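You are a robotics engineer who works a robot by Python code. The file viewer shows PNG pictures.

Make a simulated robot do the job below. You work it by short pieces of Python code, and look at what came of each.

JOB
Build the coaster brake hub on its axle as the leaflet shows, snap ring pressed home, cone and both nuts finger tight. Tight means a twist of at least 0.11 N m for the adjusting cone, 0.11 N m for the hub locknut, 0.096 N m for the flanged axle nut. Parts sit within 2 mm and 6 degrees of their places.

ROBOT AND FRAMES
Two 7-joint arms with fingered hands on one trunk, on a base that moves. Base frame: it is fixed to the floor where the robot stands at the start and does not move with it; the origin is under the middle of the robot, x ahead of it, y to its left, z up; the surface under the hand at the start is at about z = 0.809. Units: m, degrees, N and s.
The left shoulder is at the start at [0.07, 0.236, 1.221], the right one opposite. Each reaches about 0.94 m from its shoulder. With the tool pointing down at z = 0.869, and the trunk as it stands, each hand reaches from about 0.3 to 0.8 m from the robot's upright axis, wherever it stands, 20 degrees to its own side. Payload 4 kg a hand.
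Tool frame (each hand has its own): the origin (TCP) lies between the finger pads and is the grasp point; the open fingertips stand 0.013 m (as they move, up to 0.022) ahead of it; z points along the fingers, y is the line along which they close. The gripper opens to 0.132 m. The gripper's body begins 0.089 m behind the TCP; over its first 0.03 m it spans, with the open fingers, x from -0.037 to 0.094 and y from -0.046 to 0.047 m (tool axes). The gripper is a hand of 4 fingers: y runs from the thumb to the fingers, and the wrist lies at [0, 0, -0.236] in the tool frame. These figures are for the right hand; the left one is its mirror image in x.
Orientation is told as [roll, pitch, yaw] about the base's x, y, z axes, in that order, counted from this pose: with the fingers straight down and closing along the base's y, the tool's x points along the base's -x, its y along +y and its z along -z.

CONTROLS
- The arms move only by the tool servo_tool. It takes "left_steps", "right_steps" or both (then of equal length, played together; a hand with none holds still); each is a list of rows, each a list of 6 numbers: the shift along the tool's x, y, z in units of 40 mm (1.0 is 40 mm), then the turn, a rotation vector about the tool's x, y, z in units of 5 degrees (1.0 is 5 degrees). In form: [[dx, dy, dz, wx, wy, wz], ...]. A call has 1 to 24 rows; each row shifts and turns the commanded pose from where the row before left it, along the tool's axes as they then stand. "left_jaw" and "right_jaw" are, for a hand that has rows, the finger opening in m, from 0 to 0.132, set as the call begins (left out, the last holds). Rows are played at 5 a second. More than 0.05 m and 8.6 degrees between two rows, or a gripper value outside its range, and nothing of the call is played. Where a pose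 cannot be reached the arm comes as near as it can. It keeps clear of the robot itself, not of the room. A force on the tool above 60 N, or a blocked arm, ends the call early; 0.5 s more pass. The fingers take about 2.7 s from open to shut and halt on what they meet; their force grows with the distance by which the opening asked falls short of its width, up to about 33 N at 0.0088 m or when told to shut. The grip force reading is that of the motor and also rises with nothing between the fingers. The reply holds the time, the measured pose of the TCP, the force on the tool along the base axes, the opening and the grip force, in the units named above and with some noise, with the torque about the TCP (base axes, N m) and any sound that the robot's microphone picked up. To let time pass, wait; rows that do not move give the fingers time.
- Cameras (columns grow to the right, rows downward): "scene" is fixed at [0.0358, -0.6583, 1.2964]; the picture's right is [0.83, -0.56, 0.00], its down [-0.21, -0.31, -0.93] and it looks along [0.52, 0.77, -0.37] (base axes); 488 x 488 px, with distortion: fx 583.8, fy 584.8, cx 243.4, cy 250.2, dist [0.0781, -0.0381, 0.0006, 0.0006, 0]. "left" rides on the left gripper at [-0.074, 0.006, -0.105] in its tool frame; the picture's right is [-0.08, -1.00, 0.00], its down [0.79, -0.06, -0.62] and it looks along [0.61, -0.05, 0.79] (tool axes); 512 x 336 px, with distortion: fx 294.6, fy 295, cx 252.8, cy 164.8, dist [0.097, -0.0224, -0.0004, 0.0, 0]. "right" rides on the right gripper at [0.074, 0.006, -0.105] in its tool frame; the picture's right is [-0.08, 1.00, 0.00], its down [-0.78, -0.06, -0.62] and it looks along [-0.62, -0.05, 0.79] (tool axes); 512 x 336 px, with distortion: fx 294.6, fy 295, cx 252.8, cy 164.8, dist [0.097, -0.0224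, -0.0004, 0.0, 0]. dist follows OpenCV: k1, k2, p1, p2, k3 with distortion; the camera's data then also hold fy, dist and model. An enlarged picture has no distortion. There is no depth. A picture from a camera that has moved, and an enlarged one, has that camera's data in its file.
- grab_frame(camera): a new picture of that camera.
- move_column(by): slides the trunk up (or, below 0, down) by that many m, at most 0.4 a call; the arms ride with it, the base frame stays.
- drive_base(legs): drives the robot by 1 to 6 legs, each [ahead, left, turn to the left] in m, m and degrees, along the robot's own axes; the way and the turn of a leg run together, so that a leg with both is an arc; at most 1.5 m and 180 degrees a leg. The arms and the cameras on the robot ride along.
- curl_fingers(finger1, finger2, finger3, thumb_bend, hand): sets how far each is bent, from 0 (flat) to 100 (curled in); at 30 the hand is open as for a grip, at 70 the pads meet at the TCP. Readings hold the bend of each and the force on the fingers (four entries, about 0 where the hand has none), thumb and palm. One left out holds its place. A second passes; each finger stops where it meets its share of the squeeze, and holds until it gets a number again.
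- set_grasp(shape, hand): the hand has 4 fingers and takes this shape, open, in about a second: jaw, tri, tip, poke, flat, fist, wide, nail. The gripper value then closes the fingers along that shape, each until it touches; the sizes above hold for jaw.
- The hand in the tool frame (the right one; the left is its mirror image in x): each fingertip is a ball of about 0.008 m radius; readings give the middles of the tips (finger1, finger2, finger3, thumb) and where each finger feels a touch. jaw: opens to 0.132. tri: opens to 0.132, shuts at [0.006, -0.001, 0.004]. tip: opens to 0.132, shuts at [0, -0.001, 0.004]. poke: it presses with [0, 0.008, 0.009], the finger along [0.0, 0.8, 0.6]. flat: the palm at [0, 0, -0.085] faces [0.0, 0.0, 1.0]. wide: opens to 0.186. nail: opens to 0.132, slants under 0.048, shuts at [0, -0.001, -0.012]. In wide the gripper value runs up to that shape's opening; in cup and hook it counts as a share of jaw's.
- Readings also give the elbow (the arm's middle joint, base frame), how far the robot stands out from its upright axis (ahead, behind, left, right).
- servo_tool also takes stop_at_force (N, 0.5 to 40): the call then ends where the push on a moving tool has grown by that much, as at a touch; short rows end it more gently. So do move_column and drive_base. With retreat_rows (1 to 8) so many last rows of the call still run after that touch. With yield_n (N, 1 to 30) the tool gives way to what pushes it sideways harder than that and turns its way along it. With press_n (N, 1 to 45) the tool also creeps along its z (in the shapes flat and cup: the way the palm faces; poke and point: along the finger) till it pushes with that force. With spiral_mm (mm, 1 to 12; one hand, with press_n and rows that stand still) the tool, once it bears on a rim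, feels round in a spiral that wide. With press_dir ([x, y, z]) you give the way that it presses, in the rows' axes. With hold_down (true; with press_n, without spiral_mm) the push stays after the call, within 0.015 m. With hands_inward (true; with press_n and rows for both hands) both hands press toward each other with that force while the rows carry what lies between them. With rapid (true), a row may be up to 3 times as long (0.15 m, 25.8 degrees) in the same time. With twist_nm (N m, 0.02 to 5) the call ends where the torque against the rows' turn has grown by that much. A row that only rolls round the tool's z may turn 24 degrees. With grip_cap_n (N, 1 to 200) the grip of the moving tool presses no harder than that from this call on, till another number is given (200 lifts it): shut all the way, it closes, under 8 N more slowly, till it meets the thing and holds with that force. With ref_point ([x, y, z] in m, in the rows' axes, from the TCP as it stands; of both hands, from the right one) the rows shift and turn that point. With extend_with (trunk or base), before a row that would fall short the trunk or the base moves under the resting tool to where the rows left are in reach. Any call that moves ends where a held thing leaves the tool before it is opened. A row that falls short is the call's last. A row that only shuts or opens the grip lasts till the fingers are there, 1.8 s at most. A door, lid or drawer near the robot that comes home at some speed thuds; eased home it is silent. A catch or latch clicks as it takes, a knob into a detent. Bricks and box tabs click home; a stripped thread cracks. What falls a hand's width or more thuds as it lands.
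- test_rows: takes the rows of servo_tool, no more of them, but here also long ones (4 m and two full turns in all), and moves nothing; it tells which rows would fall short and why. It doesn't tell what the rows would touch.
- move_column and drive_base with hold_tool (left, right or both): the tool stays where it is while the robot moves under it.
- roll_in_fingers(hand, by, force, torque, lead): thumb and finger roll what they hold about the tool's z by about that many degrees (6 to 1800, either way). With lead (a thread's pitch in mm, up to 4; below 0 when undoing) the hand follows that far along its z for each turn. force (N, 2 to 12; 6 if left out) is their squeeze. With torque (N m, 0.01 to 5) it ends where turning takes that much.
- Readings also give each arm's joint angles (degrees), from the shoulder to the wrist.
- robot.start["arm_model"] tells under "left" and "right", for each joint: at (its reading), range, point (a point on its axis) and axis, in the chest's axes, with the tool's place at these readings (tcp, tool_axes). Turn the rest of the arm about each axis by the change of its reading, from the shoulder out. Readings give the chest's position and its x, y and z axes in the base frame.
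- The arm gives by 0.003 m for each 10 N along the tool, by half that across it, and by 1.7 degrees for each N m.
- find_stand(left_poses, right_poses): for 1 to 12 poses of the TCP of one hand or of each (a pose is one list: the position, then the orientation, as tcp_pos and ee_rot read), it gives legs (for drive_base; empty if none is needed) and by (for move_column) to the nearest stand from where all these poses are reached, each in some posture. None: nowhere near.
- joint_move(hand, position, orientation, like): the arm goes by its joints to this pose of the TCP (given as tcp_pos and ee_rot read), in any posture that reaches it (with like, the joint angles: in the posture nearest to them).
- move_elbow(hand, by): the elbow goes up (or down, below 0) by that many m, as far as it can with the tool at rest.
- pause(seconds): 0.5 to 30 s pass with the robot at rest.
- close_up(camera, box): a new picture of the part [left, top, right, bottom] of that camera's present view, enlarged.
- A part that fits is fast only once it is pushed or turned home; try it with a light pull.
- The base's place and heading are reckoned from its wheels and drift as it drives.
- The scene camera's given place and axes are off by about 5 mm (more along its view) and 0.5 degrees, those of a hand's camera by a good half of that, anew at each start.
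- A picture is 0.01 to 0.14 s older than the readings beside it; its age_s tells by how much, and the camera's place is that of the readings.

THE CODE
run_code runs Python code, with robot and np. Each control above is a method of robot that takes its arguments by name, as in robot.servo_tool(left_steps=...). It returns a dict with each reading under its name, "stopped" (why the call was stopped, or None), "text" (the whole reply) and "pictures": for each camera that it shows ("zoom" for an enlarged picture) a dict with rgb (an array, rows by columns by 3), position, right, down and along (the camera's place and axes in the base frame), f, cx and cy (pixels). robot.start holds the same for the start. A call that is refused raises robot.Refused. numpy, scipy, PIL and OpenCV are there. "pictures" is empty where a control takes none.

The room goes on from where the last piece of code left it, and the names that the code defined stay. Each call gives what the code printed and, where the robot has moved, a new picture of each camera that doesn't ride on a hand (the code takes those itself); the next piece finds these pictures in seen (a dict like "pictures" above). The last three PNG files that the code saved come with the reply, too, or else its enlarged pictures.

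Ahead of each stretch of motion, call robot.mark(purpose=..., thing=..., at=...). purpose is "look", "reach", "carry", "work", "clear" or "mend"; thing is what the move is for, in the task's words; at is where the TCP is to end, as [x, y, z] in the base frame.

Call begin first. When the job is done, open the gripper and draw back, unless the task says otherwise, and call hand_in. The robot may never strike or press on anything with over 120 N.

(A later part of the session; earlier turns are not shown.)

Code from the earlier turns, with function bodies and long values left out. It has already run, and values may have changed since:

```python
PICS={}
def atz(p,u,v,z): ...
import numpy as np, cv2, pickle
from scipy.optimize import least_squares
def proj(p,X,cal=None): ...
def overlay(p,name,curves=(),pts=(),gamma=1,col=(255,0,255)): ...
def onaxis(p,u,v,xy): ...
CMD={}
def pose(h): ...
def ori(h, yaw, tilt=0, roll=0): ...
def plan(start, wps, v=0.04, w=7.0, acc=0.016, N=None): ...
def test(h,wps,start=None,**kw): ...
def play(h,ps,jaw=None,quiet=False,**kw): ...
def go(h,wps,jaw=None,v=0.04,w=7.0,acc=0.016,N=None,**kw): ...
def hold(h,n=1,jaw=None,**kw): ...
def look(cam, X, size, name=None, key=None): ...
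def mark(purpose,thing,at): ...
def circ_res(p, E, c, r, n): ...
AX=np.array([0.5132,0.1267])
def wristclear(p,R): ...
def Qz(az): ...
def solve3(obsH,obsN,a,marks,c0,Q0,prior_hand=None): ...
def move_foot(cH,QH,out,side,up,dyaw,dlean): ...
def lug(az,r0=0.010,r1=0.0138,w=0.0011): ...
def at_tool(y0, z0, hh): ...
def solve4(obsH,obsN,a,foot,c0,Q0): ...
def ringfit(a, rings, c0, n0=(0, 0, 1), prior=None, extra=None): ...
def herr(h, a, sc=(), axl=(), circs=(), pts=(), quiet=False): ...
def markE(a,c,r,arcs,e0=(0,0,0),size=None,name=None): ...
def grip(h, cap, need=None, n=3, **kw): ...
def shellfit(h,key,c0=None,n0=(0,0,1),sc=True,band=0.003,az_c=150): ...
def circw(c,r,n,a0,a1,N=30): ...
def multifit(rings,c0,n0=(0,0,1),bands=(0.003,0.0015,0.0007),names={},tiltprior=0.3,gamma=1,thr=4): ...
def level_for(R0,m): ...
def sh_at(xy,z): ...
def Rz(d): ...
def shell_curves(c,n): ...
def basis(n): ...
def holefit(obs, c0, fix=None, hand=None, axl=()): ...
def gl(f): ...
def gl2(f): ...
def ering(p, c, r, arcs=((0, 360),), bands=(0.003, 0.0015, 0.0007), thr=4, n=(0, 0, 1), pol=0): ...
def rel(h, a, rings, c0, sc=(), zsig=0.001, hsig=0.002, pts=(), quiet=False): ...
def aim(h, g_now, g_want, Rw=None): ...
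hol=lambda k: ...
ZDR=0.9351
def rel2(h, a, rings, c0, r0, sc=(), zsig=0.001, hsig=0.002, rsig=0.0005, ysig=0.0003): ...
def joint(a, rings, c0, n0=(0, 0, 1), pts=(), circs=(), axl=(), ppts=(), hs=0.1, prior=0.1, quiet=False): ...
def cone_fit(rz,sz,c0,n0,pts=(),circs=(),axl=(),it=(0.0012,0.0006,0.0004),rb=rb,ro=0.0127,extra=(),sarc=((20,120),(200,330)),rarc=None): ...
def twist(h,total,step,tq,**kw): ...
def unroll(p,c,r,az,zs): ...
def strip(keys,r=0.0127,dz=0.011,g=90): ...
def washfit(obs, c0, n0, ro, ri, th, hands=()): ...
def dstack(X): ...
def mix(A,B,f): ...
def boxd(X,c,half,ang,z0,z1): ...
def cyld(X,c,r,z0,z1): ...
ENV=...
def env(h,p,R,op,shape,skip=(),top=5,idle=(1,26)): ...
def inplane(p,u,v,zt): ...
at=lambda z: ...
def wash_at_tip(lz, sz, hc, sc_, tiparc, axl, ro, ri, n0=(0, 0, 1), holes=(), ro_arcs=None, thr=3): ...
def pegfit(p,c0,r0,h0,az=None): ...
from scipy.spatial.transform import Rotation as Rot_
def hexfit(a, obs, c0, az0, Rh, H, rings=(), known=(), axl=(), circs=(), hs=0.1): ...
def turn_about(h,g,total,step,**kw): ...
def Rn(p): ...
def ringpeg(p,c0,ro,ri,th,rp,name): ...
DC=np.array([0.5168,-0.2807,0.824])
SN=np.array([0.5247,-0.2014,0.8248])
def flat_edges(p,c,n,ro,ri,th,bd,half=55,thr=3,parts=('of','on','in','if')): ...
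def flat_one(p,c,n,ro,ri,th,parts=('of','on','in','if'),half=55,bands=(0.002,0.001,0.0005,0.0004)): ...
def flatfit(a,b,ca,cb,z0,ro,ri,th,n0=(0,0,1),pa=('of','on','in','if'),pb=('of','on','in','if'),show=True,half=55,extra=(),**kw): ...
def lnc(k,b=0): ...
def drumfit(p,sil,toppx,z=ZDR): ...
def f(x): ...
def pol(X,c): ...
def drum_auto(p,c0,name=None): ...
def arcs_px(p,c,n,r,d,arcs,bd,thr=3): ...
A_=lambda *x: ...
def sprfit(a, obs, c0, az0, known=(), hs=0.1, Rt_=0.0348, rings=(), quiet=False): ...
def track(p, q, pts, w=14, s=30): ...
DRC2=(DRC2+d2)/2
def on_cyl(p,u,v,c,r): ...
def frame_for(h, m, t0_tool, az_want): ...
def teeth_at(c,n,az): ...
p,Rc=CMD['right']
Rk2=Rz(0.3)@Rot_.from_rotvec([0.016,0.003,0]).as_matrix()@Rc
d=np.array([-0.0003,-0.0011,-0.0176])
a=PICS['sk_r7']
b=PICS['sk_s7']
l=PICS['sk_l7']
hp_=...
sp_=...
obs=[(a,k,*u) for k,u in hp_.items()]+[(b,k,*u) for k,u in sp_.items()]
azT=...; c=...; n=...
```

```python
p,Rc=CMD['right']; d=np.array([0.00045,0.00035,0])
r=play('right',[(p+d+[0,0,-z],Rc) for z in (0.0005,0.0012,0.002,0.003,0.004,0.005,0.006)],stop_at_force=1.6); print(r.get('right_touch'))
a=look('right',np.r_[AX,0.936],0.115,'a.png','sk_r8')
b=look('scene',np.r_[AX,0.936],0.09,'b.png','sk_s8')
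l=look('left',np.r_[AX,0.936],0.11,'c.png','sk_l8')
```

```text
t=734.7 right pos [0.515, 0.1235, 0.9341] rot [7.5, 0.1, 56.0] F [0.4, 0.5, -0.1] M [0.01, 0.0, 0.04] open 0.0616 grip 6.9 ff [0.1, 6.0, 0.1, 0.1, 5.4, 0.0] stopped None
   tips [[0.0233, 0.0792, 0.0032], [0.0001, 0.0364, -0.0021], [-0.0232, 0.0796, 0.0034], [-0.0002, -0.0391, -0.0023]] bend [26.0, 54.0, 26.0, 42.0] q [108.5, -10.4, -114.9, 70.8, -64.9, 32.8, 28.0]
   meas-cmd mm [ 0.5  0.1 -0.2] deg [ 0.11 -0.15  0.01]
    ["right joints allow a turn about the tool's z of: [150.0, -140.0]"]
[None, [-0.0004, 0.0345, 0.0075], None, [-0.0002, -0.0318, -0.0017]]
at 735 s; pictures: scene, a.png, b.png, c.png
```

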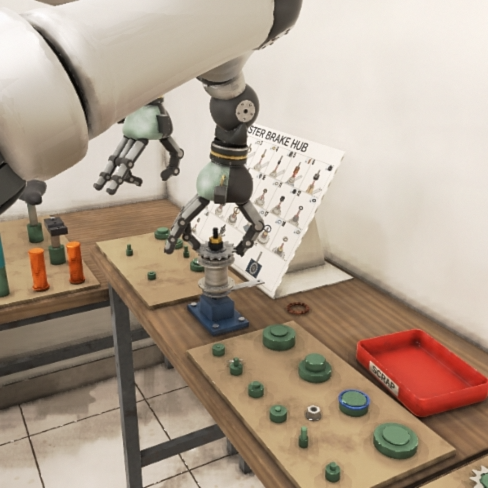

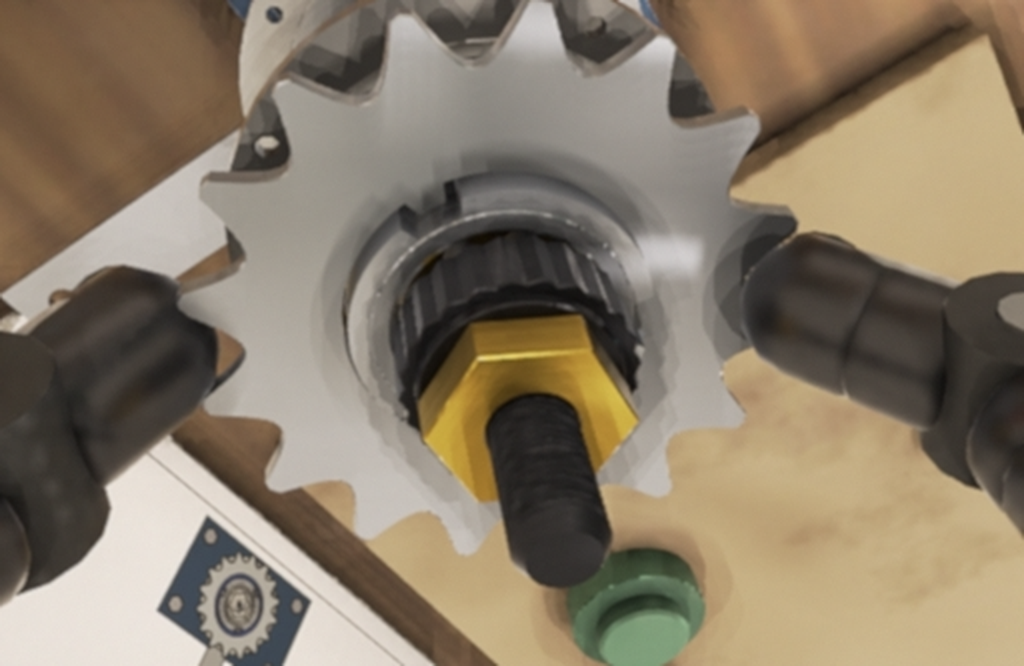

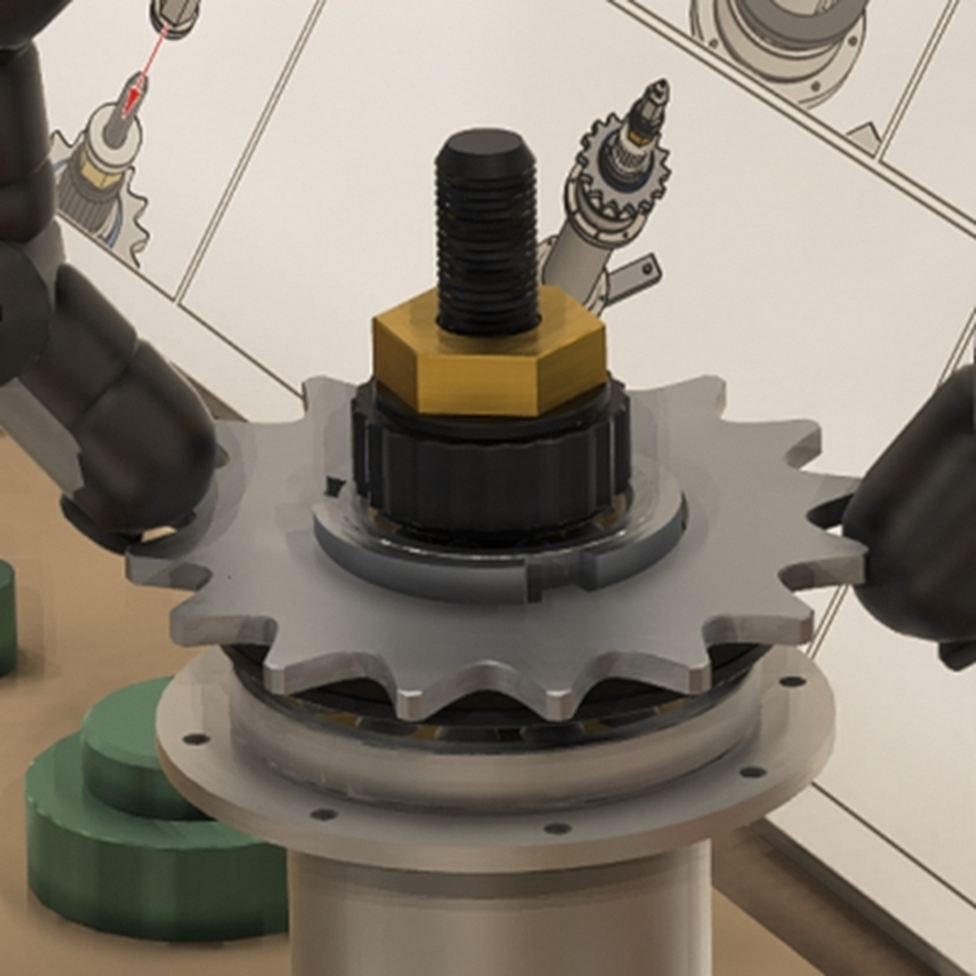

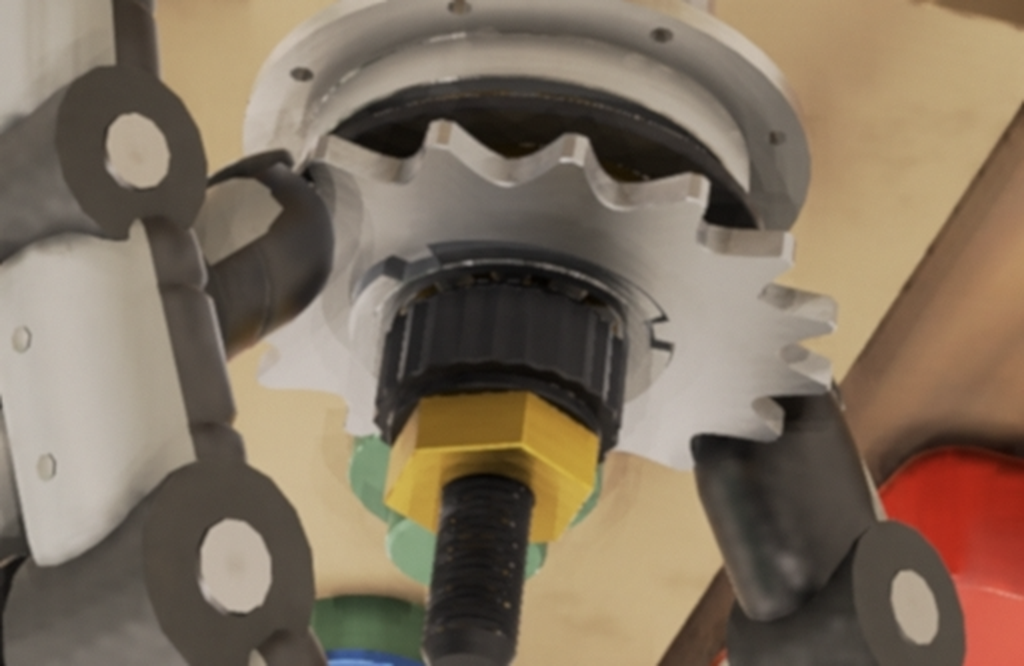

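```python
p,Rc=CMD['right']
r=play('right',[(p+[-0.0002,0.0001,-z],Rc) for z in (0.0012,0.0024,0.0034,0.0042)],stop_at_force=2.5)
mark('clear','sprocket',np.r_[AX,1.0])
r=hold('right',2,jaw=0.080)
b=look('scene',np.r_[AX,0.932],0.09,'b.png','sk_s9')
l=look('left',np.r_[AX,0.932],0.10,'c.png','sk_l9')
```

```text
t=735.8 right pos [0.5156, 0.1239, 0.9304] rot [7.6, 0.2, 55.9] F [-0.6, -0.9, 1.6] M [-0.01, 0.06, 0.04] open 0.0613 grip 7.0 ff [0.1, 6.4, 0.1, 0.0, 5.2, 0.0] stopped None
   tips [[0.0233, 0.0792, 0.0032], [0.0001, 0.0364, -0.0021], [-0.0232, 0.0796, 0.0034], [-0.0002, -0.0391, -0.0023]] bend [26.0, 54.0, 26.0, 42.0] q [108.1, -10.5, -115.0, 70.6, -64.8, 32.6, 27.9]
   meas-cmd mm [1.3 0.4 0.3] deg [ 0.08 -0.01 -0.09]
    ["right joints allow a turn about the tool's z of: [150.0, -140.0]"]
t=737.5 right pos [0.5147, 0.1228, 0.9284] rot [7.4, 0.0, 56.1] F [-0.2, 0.9, 0.3] M [0.01, -0.03, 0.01] open 0.0815 grip 0.0 ff [0.0, 0.0, 0.0, 0.0, 0.0, 0.1] stopped None
   tips [[0.0227, 0.1024, -0.0111], [0.0002, 0.0476, 0.0059], [-0.0224, 0.1019, -0.0121], [0.0001, -0.049, 0.0047]] bend [2.0, 46.0, 2.0, 45.0] q [108.1, -10.5, -115.0, 70.6, -64.7, 32.5, 28.0]
   meas-cmd mm [ 0.4 -0.7 -1.7] deg [ 0.14 -0.29  0.11]
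    ["right joints allow a turn about the tool's z of: [150.0, -140.0]"]
at 737 s; pictures: scene, b.png, c.png
```

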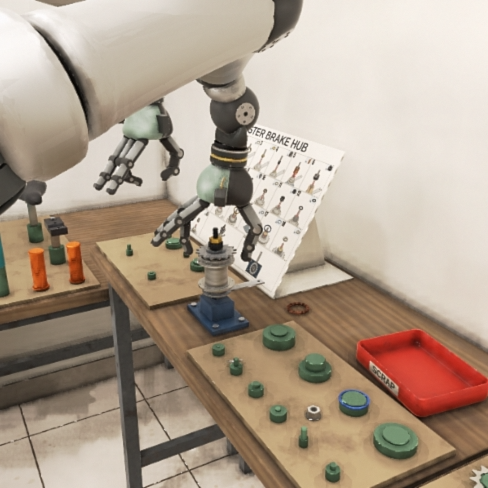

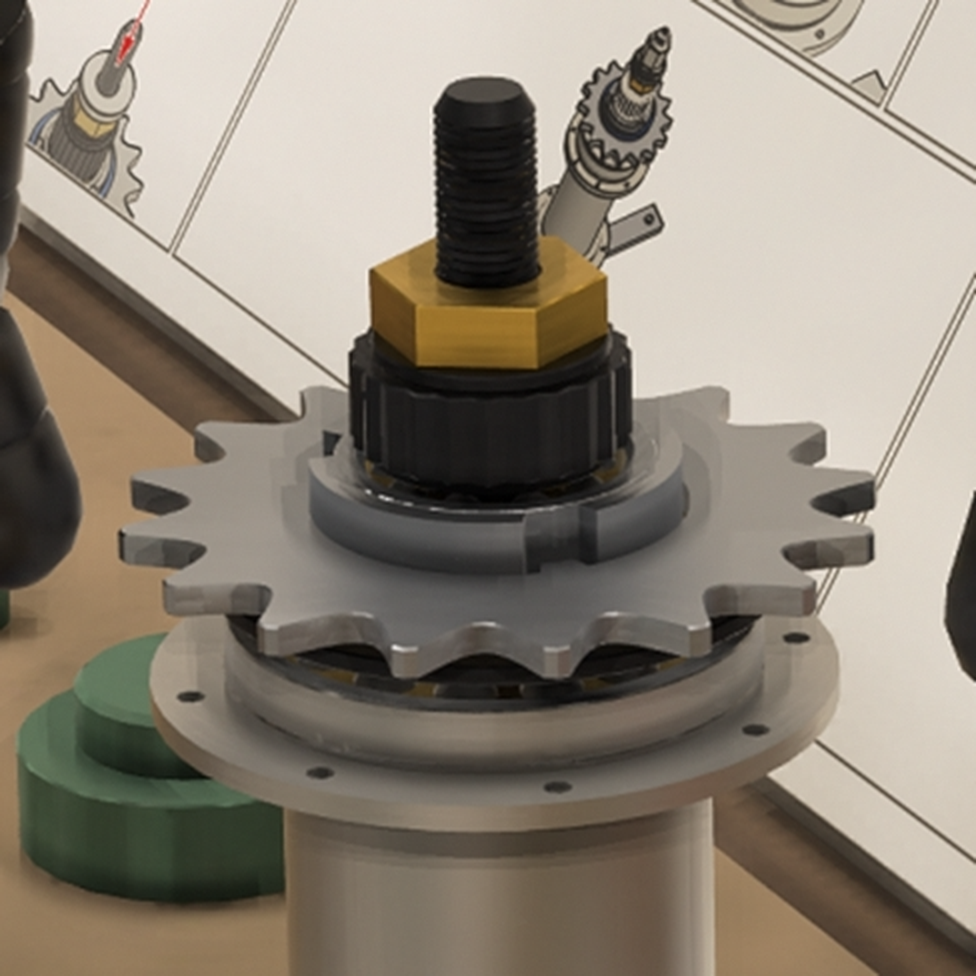

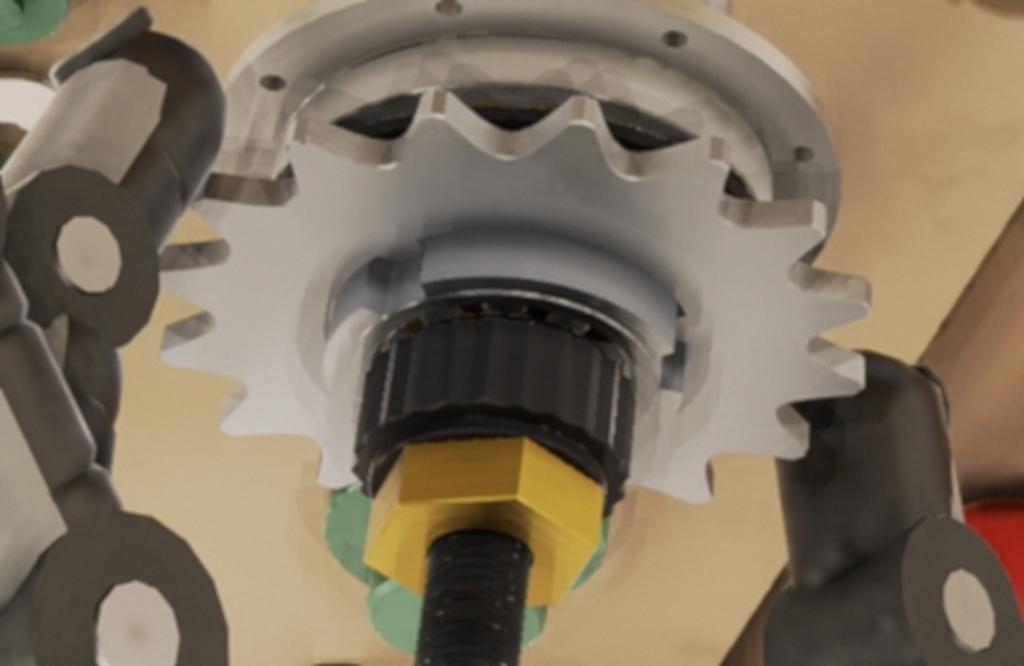

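```python
b=PICS['sk_s9']; l=PICS['sk_l9']; l['dp']=np.zeros(6)
e=herr('left',l,pts=[(lnc(4),391,504),(lnc(3),517,501),(lnc(2),599,551),(lnc(5),363,560),(lnc(4,1),404,445),(lnc(3,1),527,438)])
sp_={8:(404,649),9:(556,648),10:(699,626),11:(809,586),12:(867,533),13:(871,473),14:(818,424),15:(717,386),7:(270,626),6:(169,585),5:(122,532),4:(135,473),3:(202,422),2:(308,387)}
lp_={2:(582,121),3:(432,116),4:(296,142),1:(717,160),0:(818,228),15:(868,308),14:(861,388),13:(801,457),12:(702,500),6:(160,272),7:(163,358),8:(226,432)}
def f(x):
    c=np.r_[AX,0.929]+x[:3]/1000; M=Rot_.from_rotvec(np.radians([x[3],x[4],0])).as_matrix(); r=[]
    for p,D in ((b,sp_),(l,lp_)):
        for k,u in D.items():
            t=np.radians(45+x[5]+22.5*k); X=c+M@np.array([np.cos(t),np.sin(t),0])*0.0348; r.append((proj(p,X)-u)*np.linalg.norm(X-p['position'])/(p['f']*p['scale'])*1000)
    return np.concatenate(r)
s=least_squares(f,np.zeros(6),loss='soft_l1',f_scale=0.2); print('sprocket off,top-0.929,tilt,az',s.x.round(2))
d_=PICS['dr_s1']
print('spacer top',onaxis(d_,495,601,AX), 'cap top',onaxis(d_,496,637,AX))
ENV['cap']=lambda X: min(cyld(X,DC[:2],0.0257,0.79,0.8223),cyld(X,DC[:2],0.0165,0.79,0.8255))
ENV['sprocket']=lambda X: min(cyld(X,(0.544,-0.0123),0.0265,0.79,0.8285),cyld(X,(0.544,-0.0123),0.0148,0.79,0.833))
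for yaw in (110,115,120,125,130,135,140):
    print('  ',yaw,env('right',np.r_[SN[:2],0.819],ori('right',yaw),0.044,'nail',skip=('rboard','snap'),top=3,idle=(1,15,24)))
```

```text
hand err [ 0.4 -1.8 -2.3] res [] 0.56
sprocket off,top-0.929,tilt,az [ 0.45 -0.2   0.89  0.17 -0.11 -0.58]
spacer top [0.5131 0.1268 0.9266] cap top [0.5131 0.1267 0.9242]
   110 [(-8.5, 'thin', 'idle1'), (-4.4, 'thin', 'idle15'), (4.0, 'thin', 'idle24')]
   115 [(-7.0, 'thin', 'idle1'), (-5.7, 'thin', 'idle15'), (2.3, 'thin', 'idle24')]
   120 [(-0.6, 'thin', 'idle15'), (1.5, 'thin', 'idle1'), (4.2, 'thin', 'idle24')]
   125 [(6.7, 'thin', 'idle15'), (8.8, 'thin', 'idle24'), (9.5, 'thin', 'idle1')]
   130 [(5.0, 'cap', 'idle24'), (10.6, 'cap', 'idle15'), (14.2, 'peg3', 'idle1')]
   135 [(-1.6, 'cap', 'idle24'), (3.9, 'cap', 'idle15'), (10.3, 'peg3', 'idle1')]
   140 [(-8.6, 'cap', 'idle24'), (-2.0, 'cap', 'idle15'), (9.9, 'peg3', 'idle1')]
at 737 s; pictures: none, as the robot has not moved
```

```python
Rsn=ori('right',128)
p,Rc=CMD['right']
W=[(p+[0,0,0.07],Rc,0.012),(np.r_[SN[:2],0.90],Rsn,0.05),(np.r_[SN[:2],0.836],Rsn)]
print(test('right',W)['text'][:30])
ps=plan(CMD['right'],W); print(len(ps))
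# the fingers must not close before they are above the hub
r=play('right',ps[:4],quiet=True) if False else None
print([ (i,round(float(q[2]),3),round(float(np.linalg.norm(q[:2]-AX)),3)) for i,(q,_) in enumerate(ps[:8])])
print(sorted((env('right',q,Rq,0.046,'nail',top=1,idle=(1,))[0],i) for i,(q,Rq) in enumerate(ps) if i>1)[:4])
```

```text
every row is in reach
right fingertips at the last pose, as now bent (base frame): [[0.461, -0.281, 0.846], [0.489, -0.23, 0.828], [0.432, -0.245, 0.846], [0.565, -0.17, 0.83]]
every row is in reach
right fi
17
[(0, 0.942, 0.003), (1, 0.969, 0.003), (2, 0.991, 0.004), (3, 0.997, 0.013), (4, 0.991, 0.033), (5, 0.982, 0.062), (6, 0.973, 0.093), (7, 0.963, 0.124)]
[((14.5, 'snap', 'th'), 16), ((23.3, 'snap', 'th'), 15), ((32.7, 'axle', 'th'), 2), ((36.6, 'axle', 'f2'), 4)]
at 737 s; pictures: scene
```

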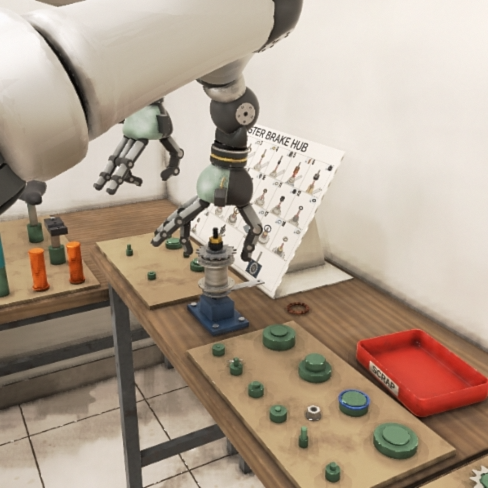

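```python
r=go('right',[(p+[0,0,0.062],Rc)])
mark('reach','snap ring',np.r_[SN[:2],0.819])
W=[(np.r_[0.52,0.0,0.985],mix(Rc,Rsn,0.35),0.06),(np.r_[SN[:2],0.90],Rsn,0.04),(np.r_[SN[:2],0.836],Rsn)]
r=go('right',W,jaw=0.046)
a=look('right',SN,0.09,'a.png','sn_r1')
b=look('scene',SN+[0,0,0.01],0.12,'b.png','sn_s1')
```

```text
t=738.8 right pos [0.5136, 0.1245, 0.99] rot [7.4, -0.1, 56.1] F [-0.8, 0.3, 0.5] M [-0.03, -0.01, 0.01] open 0.0811 grip 0.1 ff [0.0, 0.1, 0.1, 0.0, 0.1, 0.1] stopped None
   tips [[0.0227, 0.1024, -0.0111], [0.0002, 0.0476, 0.0059], [-0.0224, 0.1019, -0.0121], [0.0001, -0.049, 0.0047]] bend [1.0, 46.0, 1.0, 46.0] q [114.0, -9.9, -112.0, 70.7, -68.9, 37.4, 26.8]
   meas-cmd mm [-0.7  1.  -2.1] deg [ 0.22 -0.34  0.11]
    ["right joints allow a turn about the tool's z of: [150.0, -150.0]"]
t=742.6 right pos [0.5271, -0.2002, 0.8339] rot [0.1, 0.0, 128.0] F [0.1, 0.4, -0.1] M [-0.04, 0.0, 0.02] open 0.0474 grip 0.0 ff [0.1, 0.1, 0.0, 0.1, 0.0, 0.0] stopped None
   tips [[0.0226, 0.1034, -0.0132], [0.0002, 0.0313, -0.0107], [-0.0228, 0.1028, -0.0121], [-0.0004, -0.0326, -0.012]] bend [0.0, 60.0, 0.0, 42.0] q [105.2, 32.5, -126.2, 101.0, -60.5, 7.4, -61.5]
   meas-cmd mm [ 2.4  1.2 -2.1] deg [-0.06  0.08  0.  ]
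    ["right joints allow a turn about the tool's z of: [240.0, -110.0]"]
at 743 s; pictures: scene, a.png, b.png
```

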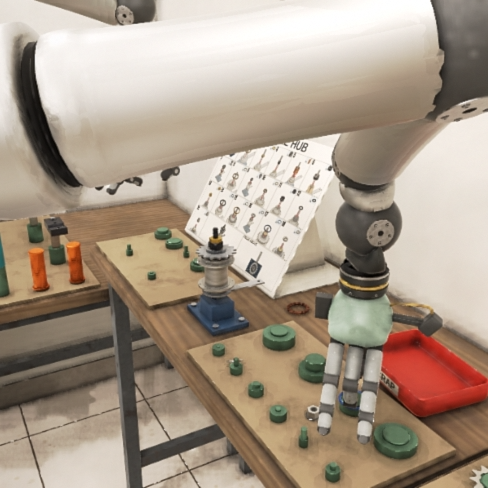

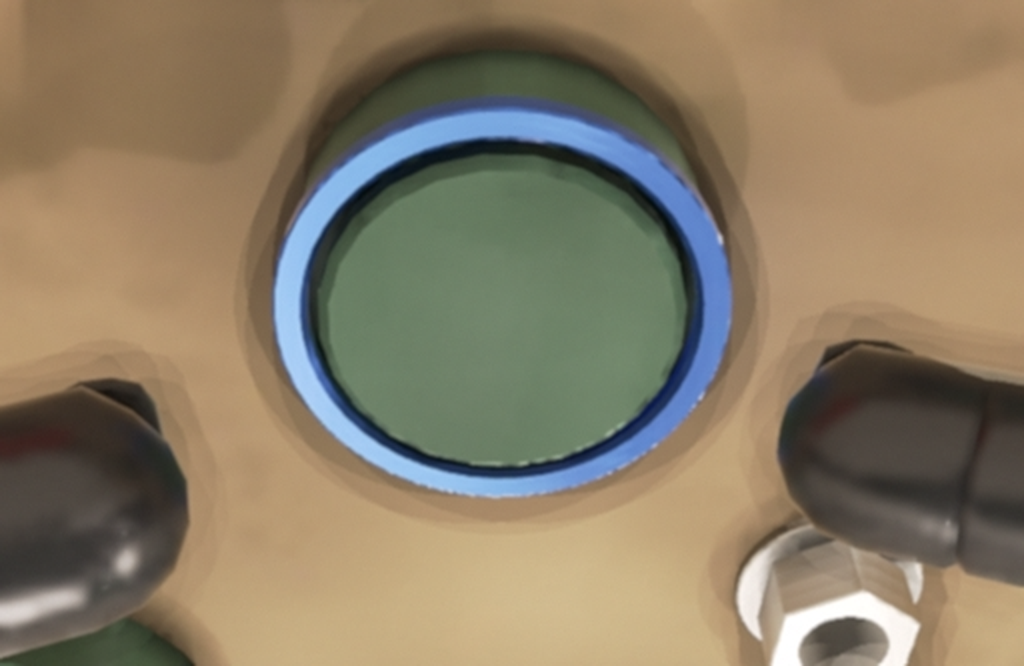

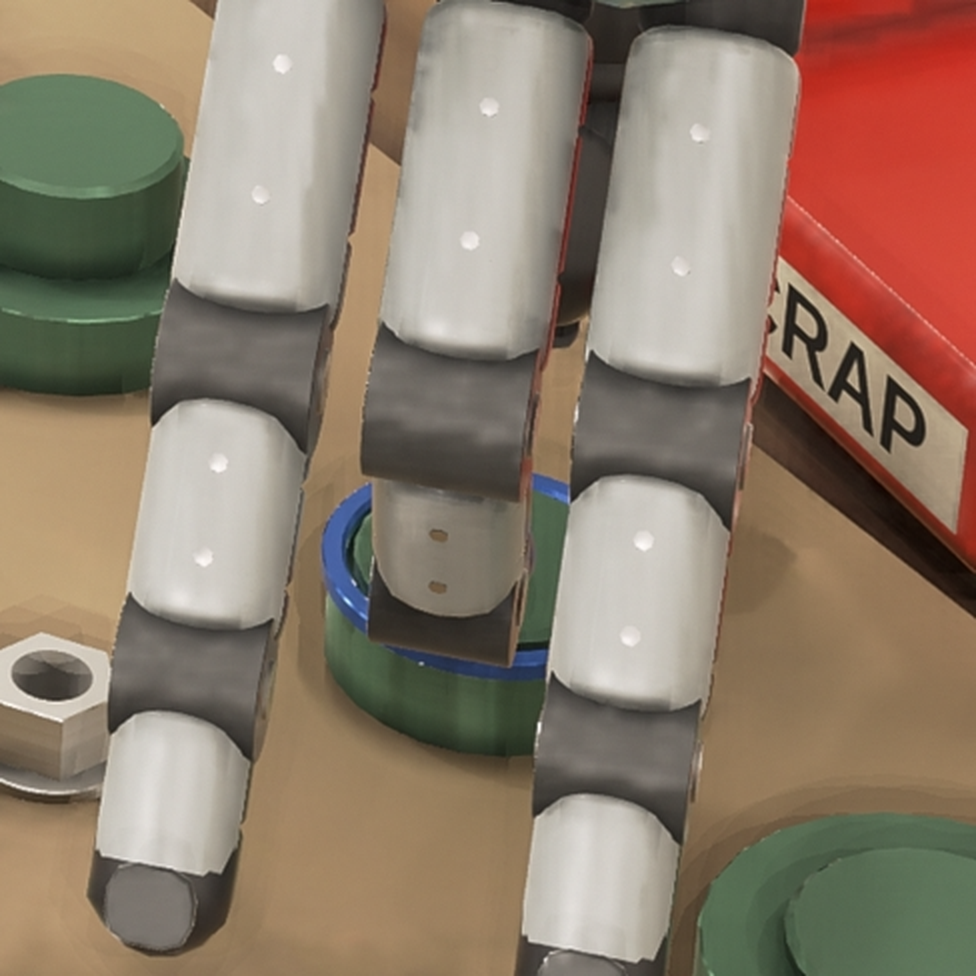

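```python
a=PICS['sn_r1']; a['dp']=np.zeros(6)
RA,cA,nA=flat_one(a,atz(a,503,305,SN[2]),(0,0,1),0.02015,0.0178,0.0025,parts=('of','on','in'),half=80,bands=(0.0012,0.0007,0.0005,0.0004))
q,Rt=a['tcp']; g=Rt.T@(cA-q); print('in tool by size',(g*1000).round(1),nA.round(3),'hand err',((SN-cA)*1000).round(1))
c2=atz(a,*proj(a,cA),SN[2]-0.0005); g2=Rt.T@(c2-q); print('by height',(g2*1000).round(1))
overlay(a,'o1.png',[circw(cA,0.02015,nA,0,360,60),circw(cA,0.0178,nA,0,360,60)])
print('tips in picture',[inplane(a,*u,z)*1000 for u,z in (((189,510),-0.012),((778,445),-0.0107))])
```

```text
in tool by size [-0.8  1.7 15.7] [ 0.044 -0.077  0.996] hand err [-0.5 -0.8  6.6]
by height [3.  1.9 9.6]
tips in picture [array([ -1.3243, -23.2941, -12.    ]), array([  0.6406,  22.8327, -10.7   ])]
at 743 s; pictures: o1.png
```

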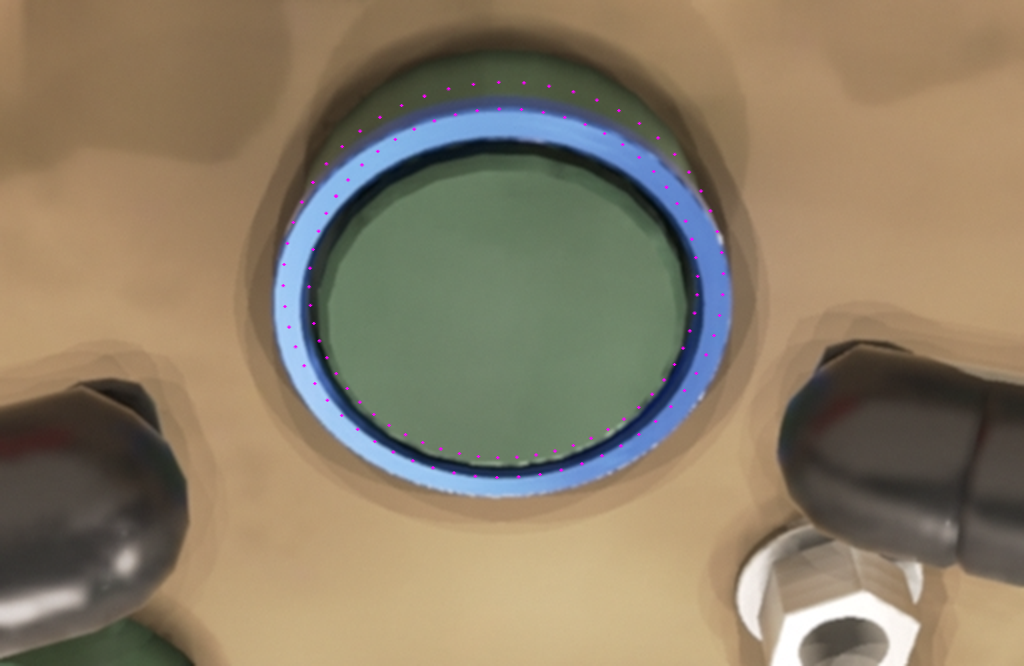

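```python
def ptsfit(p,RG,c0,level=True):
    def un(x):
        n=np.array([x[3],x[4],1.]); return c0+x[:3]/1000,n/np.linalg.norm(n)
    def f(x):
        c,n=un(x); return np.concatenate([circ_res(p,E,c-n*d,r,n)*1000 for E,r,d in RG]+[x[3:]*(300 if level else 1)])
    s=least_squares(f,np.zeros(5),loss='soft_l1',f_scale=0.2); return un(s.x)
c0,_=ptsfit(a,[(A_((274,303),(732,300),(503,497),(503,109),(340,438),(670,433)),0.02015,0),(A_((302,305),(704,300),(503,138),(503,477)),0.0178,0)],SN)
RA,cA,nA=flat_one(a,c0,(0,0,1),0.02015,0.0178,0.0025,parts=('of','in'),half=85,bands=(0.0004,0.0003))
for cc in (c0,cA): print('in tool by size',(Rt.T@(cc-q)*1000).round(1),nA.round(3),'hand err',((SN-cc)*1000).round(1))
c2=atz(a,*proj(a,cA),SN[2]-0.0005); g2=Rt.T@(c2-q); print('by height',(g2*1000).round(1))
overlay(a,'o1.png',[circw(cA,0.02015,nA,0,360,60),circw(cA,0.0178,nA,0,360,60)])
```

```text
in tool by size [ 0.   1.7 10.1] [0.007 0.002 1.   ] hand err [-1.  -0.1  1. ]
in tool by size [ 0.   1.6 10.1] [0.007 0.002 1.   ] hand err [-1.1 -0.2  1. ]
by height [0.3 1.6 9.6]
at 743 s; pictures: o1.png
```

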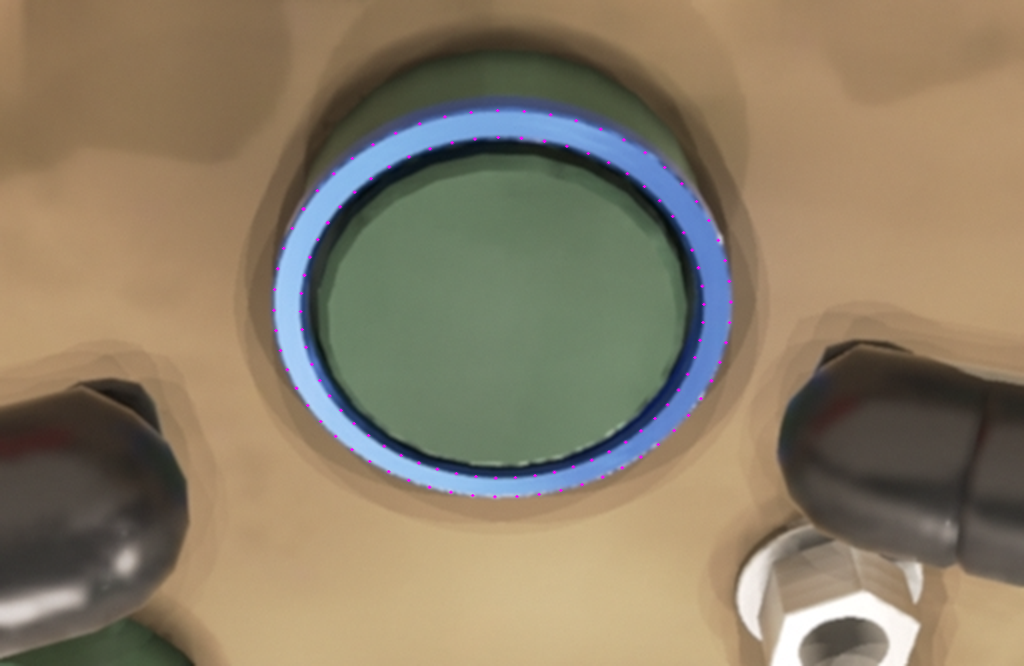

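```python
g=np.array([0,0.0016,0.0100])
p,Rc=CMD['right']; d=Rt@(g-np.array([0,-0.0006,-0.0058])); print(d*1000)
r=play('right',[(p+np.r_[d[:2]*min(1,f*1.8),d[2]*f],Rc) for f in (0.15,0.4,0.68,0.88,1)])
a=look('right',SN,0.09,'a.png','sn_r2')
```

```text
[ -1.7554  -1.3714 -15.7961]
t=743.9 right pos [0.525, -0.2017, 0.818] rot [0.1, 0.0, 128.0] F [-0.5, 0.9, -0.9] M [0.03, -0.01, 0.0] open 0.0474 grip 0.0 ff [0.1, 0.0, 0.0, 0.1, 0.1, 0.0] stopped None
   tips [[0.0226, 0.1034, -0.0132], [0.0002, 0.0313, -0.0107], [-0.0228, 0.1028, -0.0121], [-0.0004, -0.0326, -0.012]] bend [0.0, 60.0, 0.0, 42.0] q [103.3, 32.1, -126.6, 100.1, -59.3, 6.1, -61.9]
   meas-cmd mm [ 2.1  1.1 -2.2] deg [-0.06  0.08  0.  ]
    ["right joints allow a turn about the tool's z of: [240.0, -110.0]"]
at 744 s; pictures: scene, a.png
```

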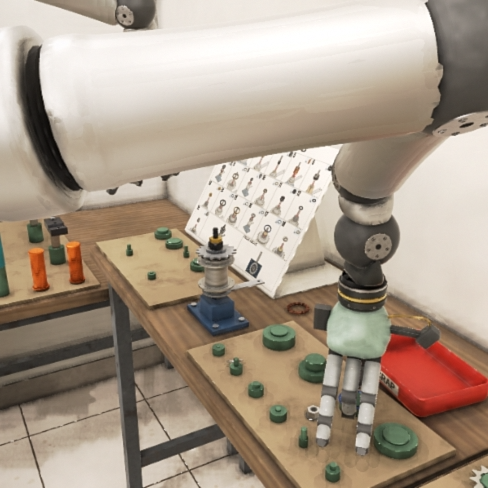

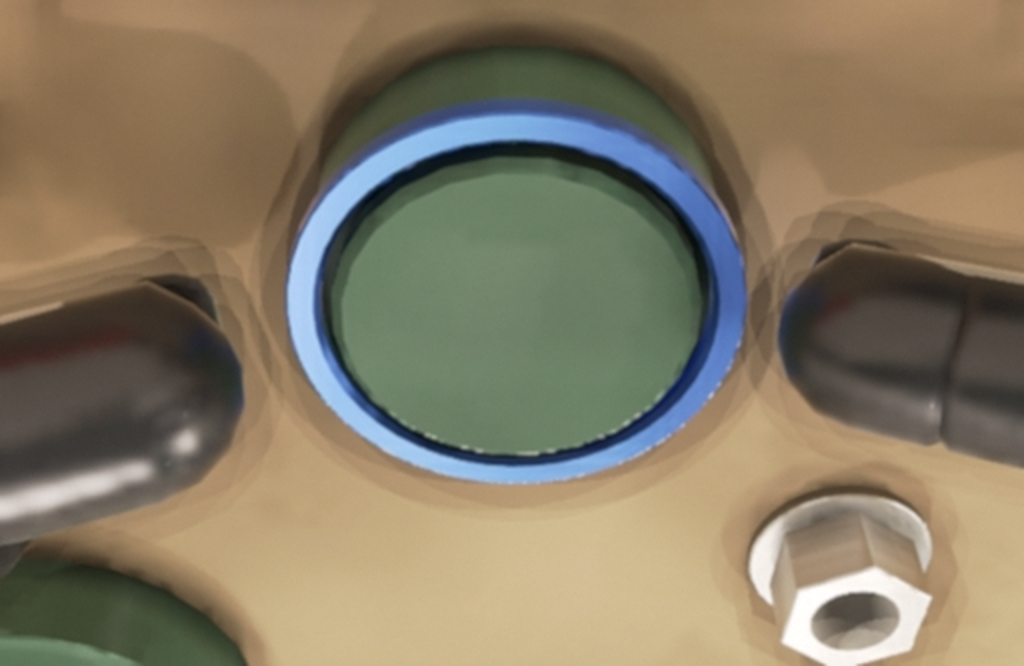

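```python
a=PICS['sn_r2']; a['dp']=np.zeros(6); q,Rt=a['tcp']
c0,_=ptsfit(a,[(A_((287,298),(746,292),(518,484),(518,113)),0.02015,0),(A_((314,300),(719,295),(518,141),(518,465)),0.0178,0)],SN)
RA,cA,nA=flat_one(a,c0,(0,0,1),0.02015,0.0178,0.0025,parts=('of','in'),half=85,bands=(0.0004,0.0003))
g=Rt.T@(cA-q); print('in tool by size',(g*1000).round(1),nA.round(3),'hand err',((SN-cA)*1000).round(1))
if abs(g[0])<0.0012 and abs(g[1]+0.0006)<0.0013 and abs(g[2]+0.0058)<0.0011:
    print(grip('right',5,n=2))
    a=look('right',SN,0.09,'a.png','sn_r3')
```

```text
in tool by size [ 0.8  0.5 -6.2] [0.004 0.001 1.   ] hand err [-0.4  1.2  0.6]
t=745.5 right pos [0.5239, -0.2013, 0.8174] rot [0.1, 0.0, 128.0] F [0.0, -0.8, 2.9] M [-0.04, 0.01, -0.02] open 0.033 grip 4.9 ff [0.1, 5.2, 0.1, 0.0, 3.2, 0.0] stopped None
   tips [[0.0227, 0.093, -0.0032], [0.0004, 0.0237, -0.0112], [-0.0229, 0.0926, -0.0045], [-0.0002, -0.0276, -0.0125]] bend [11.0, 65.0, 11.0, 46.0] q [103.4, 32.1, -126.6, 100.2, -59.4, 6.2, -61.9]
   meas-cmd mm [ 1.   1.5 -2.8] deg [-0.06  0.08  0.  ]
    ["right joints allow a turn about the tool's z of: [240.0, -110.0]"]
touch [None, [0.0016, 0.0187, -0.0038], None, [-0.0001, -0.0206, -0.0041]]
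True
at 746 s; pictures: scene, a.png
```

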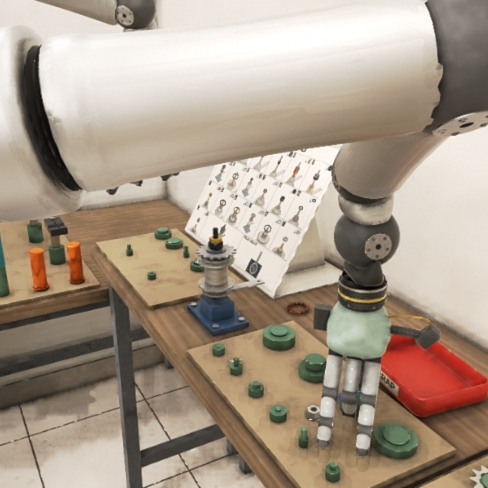

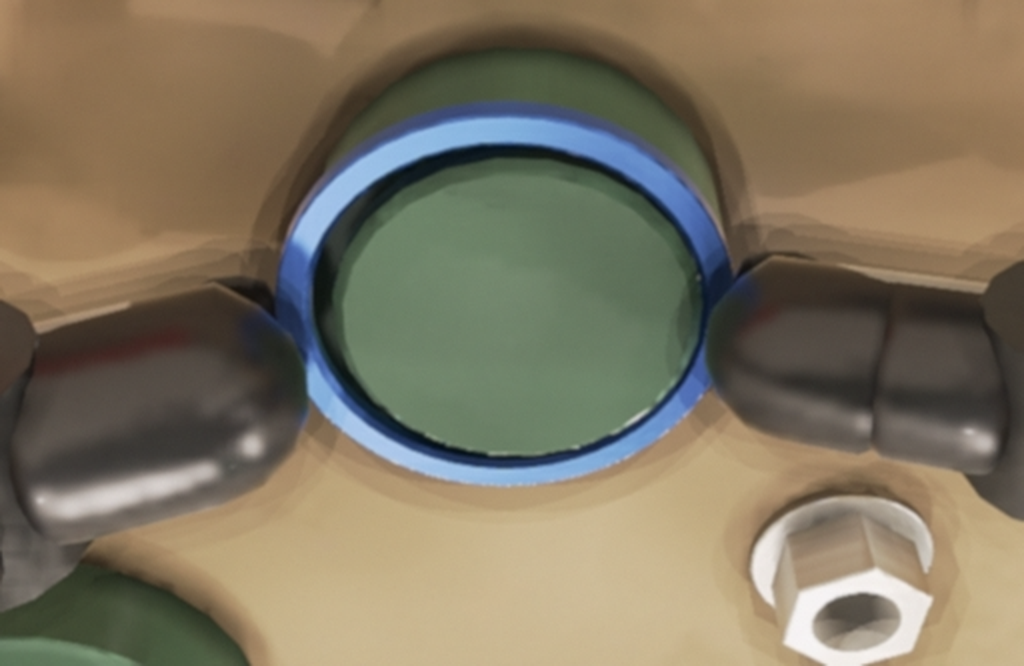

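```python
mark('carry','snap ring',np.r_[AX,0.927])
p,Rc=CMD['right']
r=play('right',[(p+[0,0,z],Rc) for z in (0.002,0.006,0.013,0.021,0.029,0.035)]); print(r.get('right_touch'))
X=pose('right')[0]+[0,0,0.005]
a=look('right',X,0.09,'a.png','sn_r4'); a['dp']=np.zeros(6)
```

```text
t=747.1 right pos [0.5248, -0.2026, 0.8524] rot [0.0, 0.0, 128.0] F [0.0, -0.6, -0.8] M [0.02, 0.03, -0.02] open 0.0327 grip 4.7 ff [0.0, 4.2, 0.0, 0.0, 4.1, 0.0] stopped None
   tips [[0.0225, 0.0817, 0.002], [0.0004, 0.0237, -0.0112], [-0.023, 0.0817, 0.002], [-0.0002, -0.0276, -0.0125]] bend [23.0, 65.0, 23.0, 46.0] q [107.0, 33.4, -124.9, 102.4, -62.4, 8.5, -61.2]
   meas-cmd mm [ 1.9  0.2 -2.8] deg [0. 0. 0.]
    ["right joints allow a turn about the tool's z of: [240.0, -120.0]"]
[None, [0.0012, 0.0191, -0.0032], None, [0.0, -0.0211, -0.0038]]
at 747 s; pictures: scene, a.png
```

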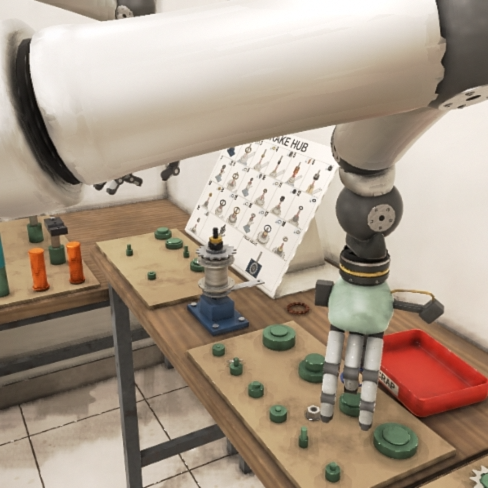

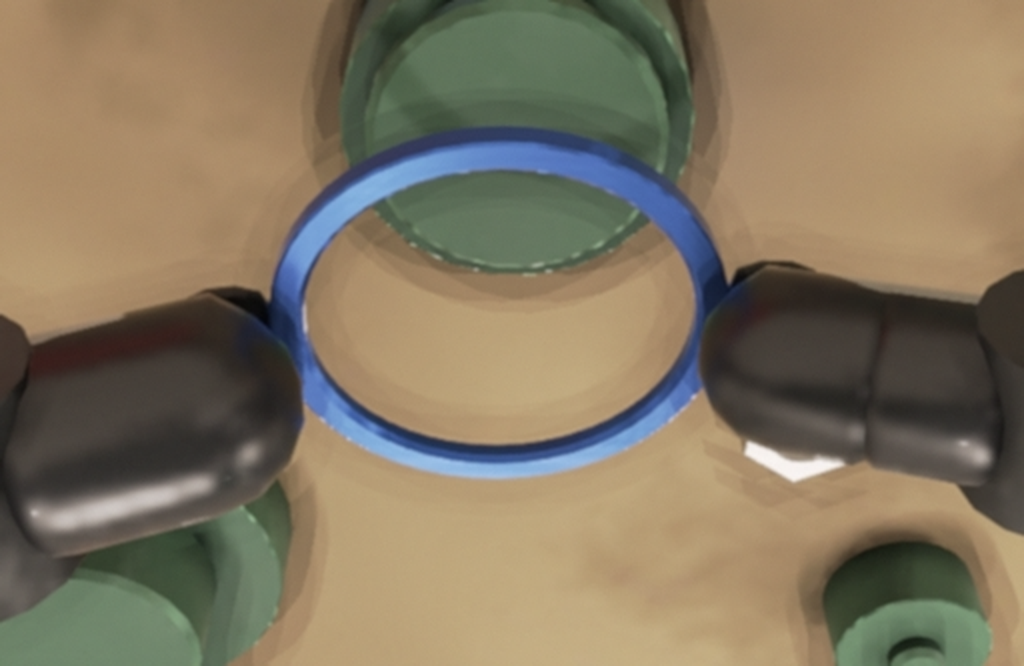

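```python
a=PICS['sn_r4']; q,Rt=a['tcp']
RG=[(A_((320,420),(380,457),(440,474),(500,478),(570,472),(640,442),(690,402)),0.02015,0),
    (A_((275,270),(310,205),(370,160),(440,134),(505,127),(580,137),(650,167),(705,220)),0.02015,0.0025),
    (A_((304,300),(330,240),(380,200),(440,176),(505,170),(570,178),(630,204),(675,248),(696,295)),0.0178,0),
    (A_((330,378),(380,418),(440,440),(500,445),(560,440),(620,413),(670,372)),0.0178,0.0025)]
c0,n0=ptsfit(a,RG,X,level=False)
RA,cA,nA=flat_one(a,c0,n0,0.02015,0.0178,0.0025,half=65,bands=(0.0004,0.0003))
gSn=Rt.T@(cA-q); mSn=Rt.T@nA; print((Rt.T@(c0-q)*1000).round(1),n0.round(3),(gSn*1000).round(1),mSn.round(3),np.degrees(np.arccos(nA[2])))
overlay(a,'o1.png',[circw(cA,0.02015,nA,0,360,60),circw(cA,0.0178,nA,0,360,60)])
b=look('scene',X,0.07,'b.png','sn_s4')
```

```text
[-0.1 -1.2 -4.6] [-0.083  0.075  0.994] [-0.1 -1.4 -4.5] [-0.112  0.013 -0.994] 6.476670595521009
at 747 s; pictures: o1.png, b.png
```

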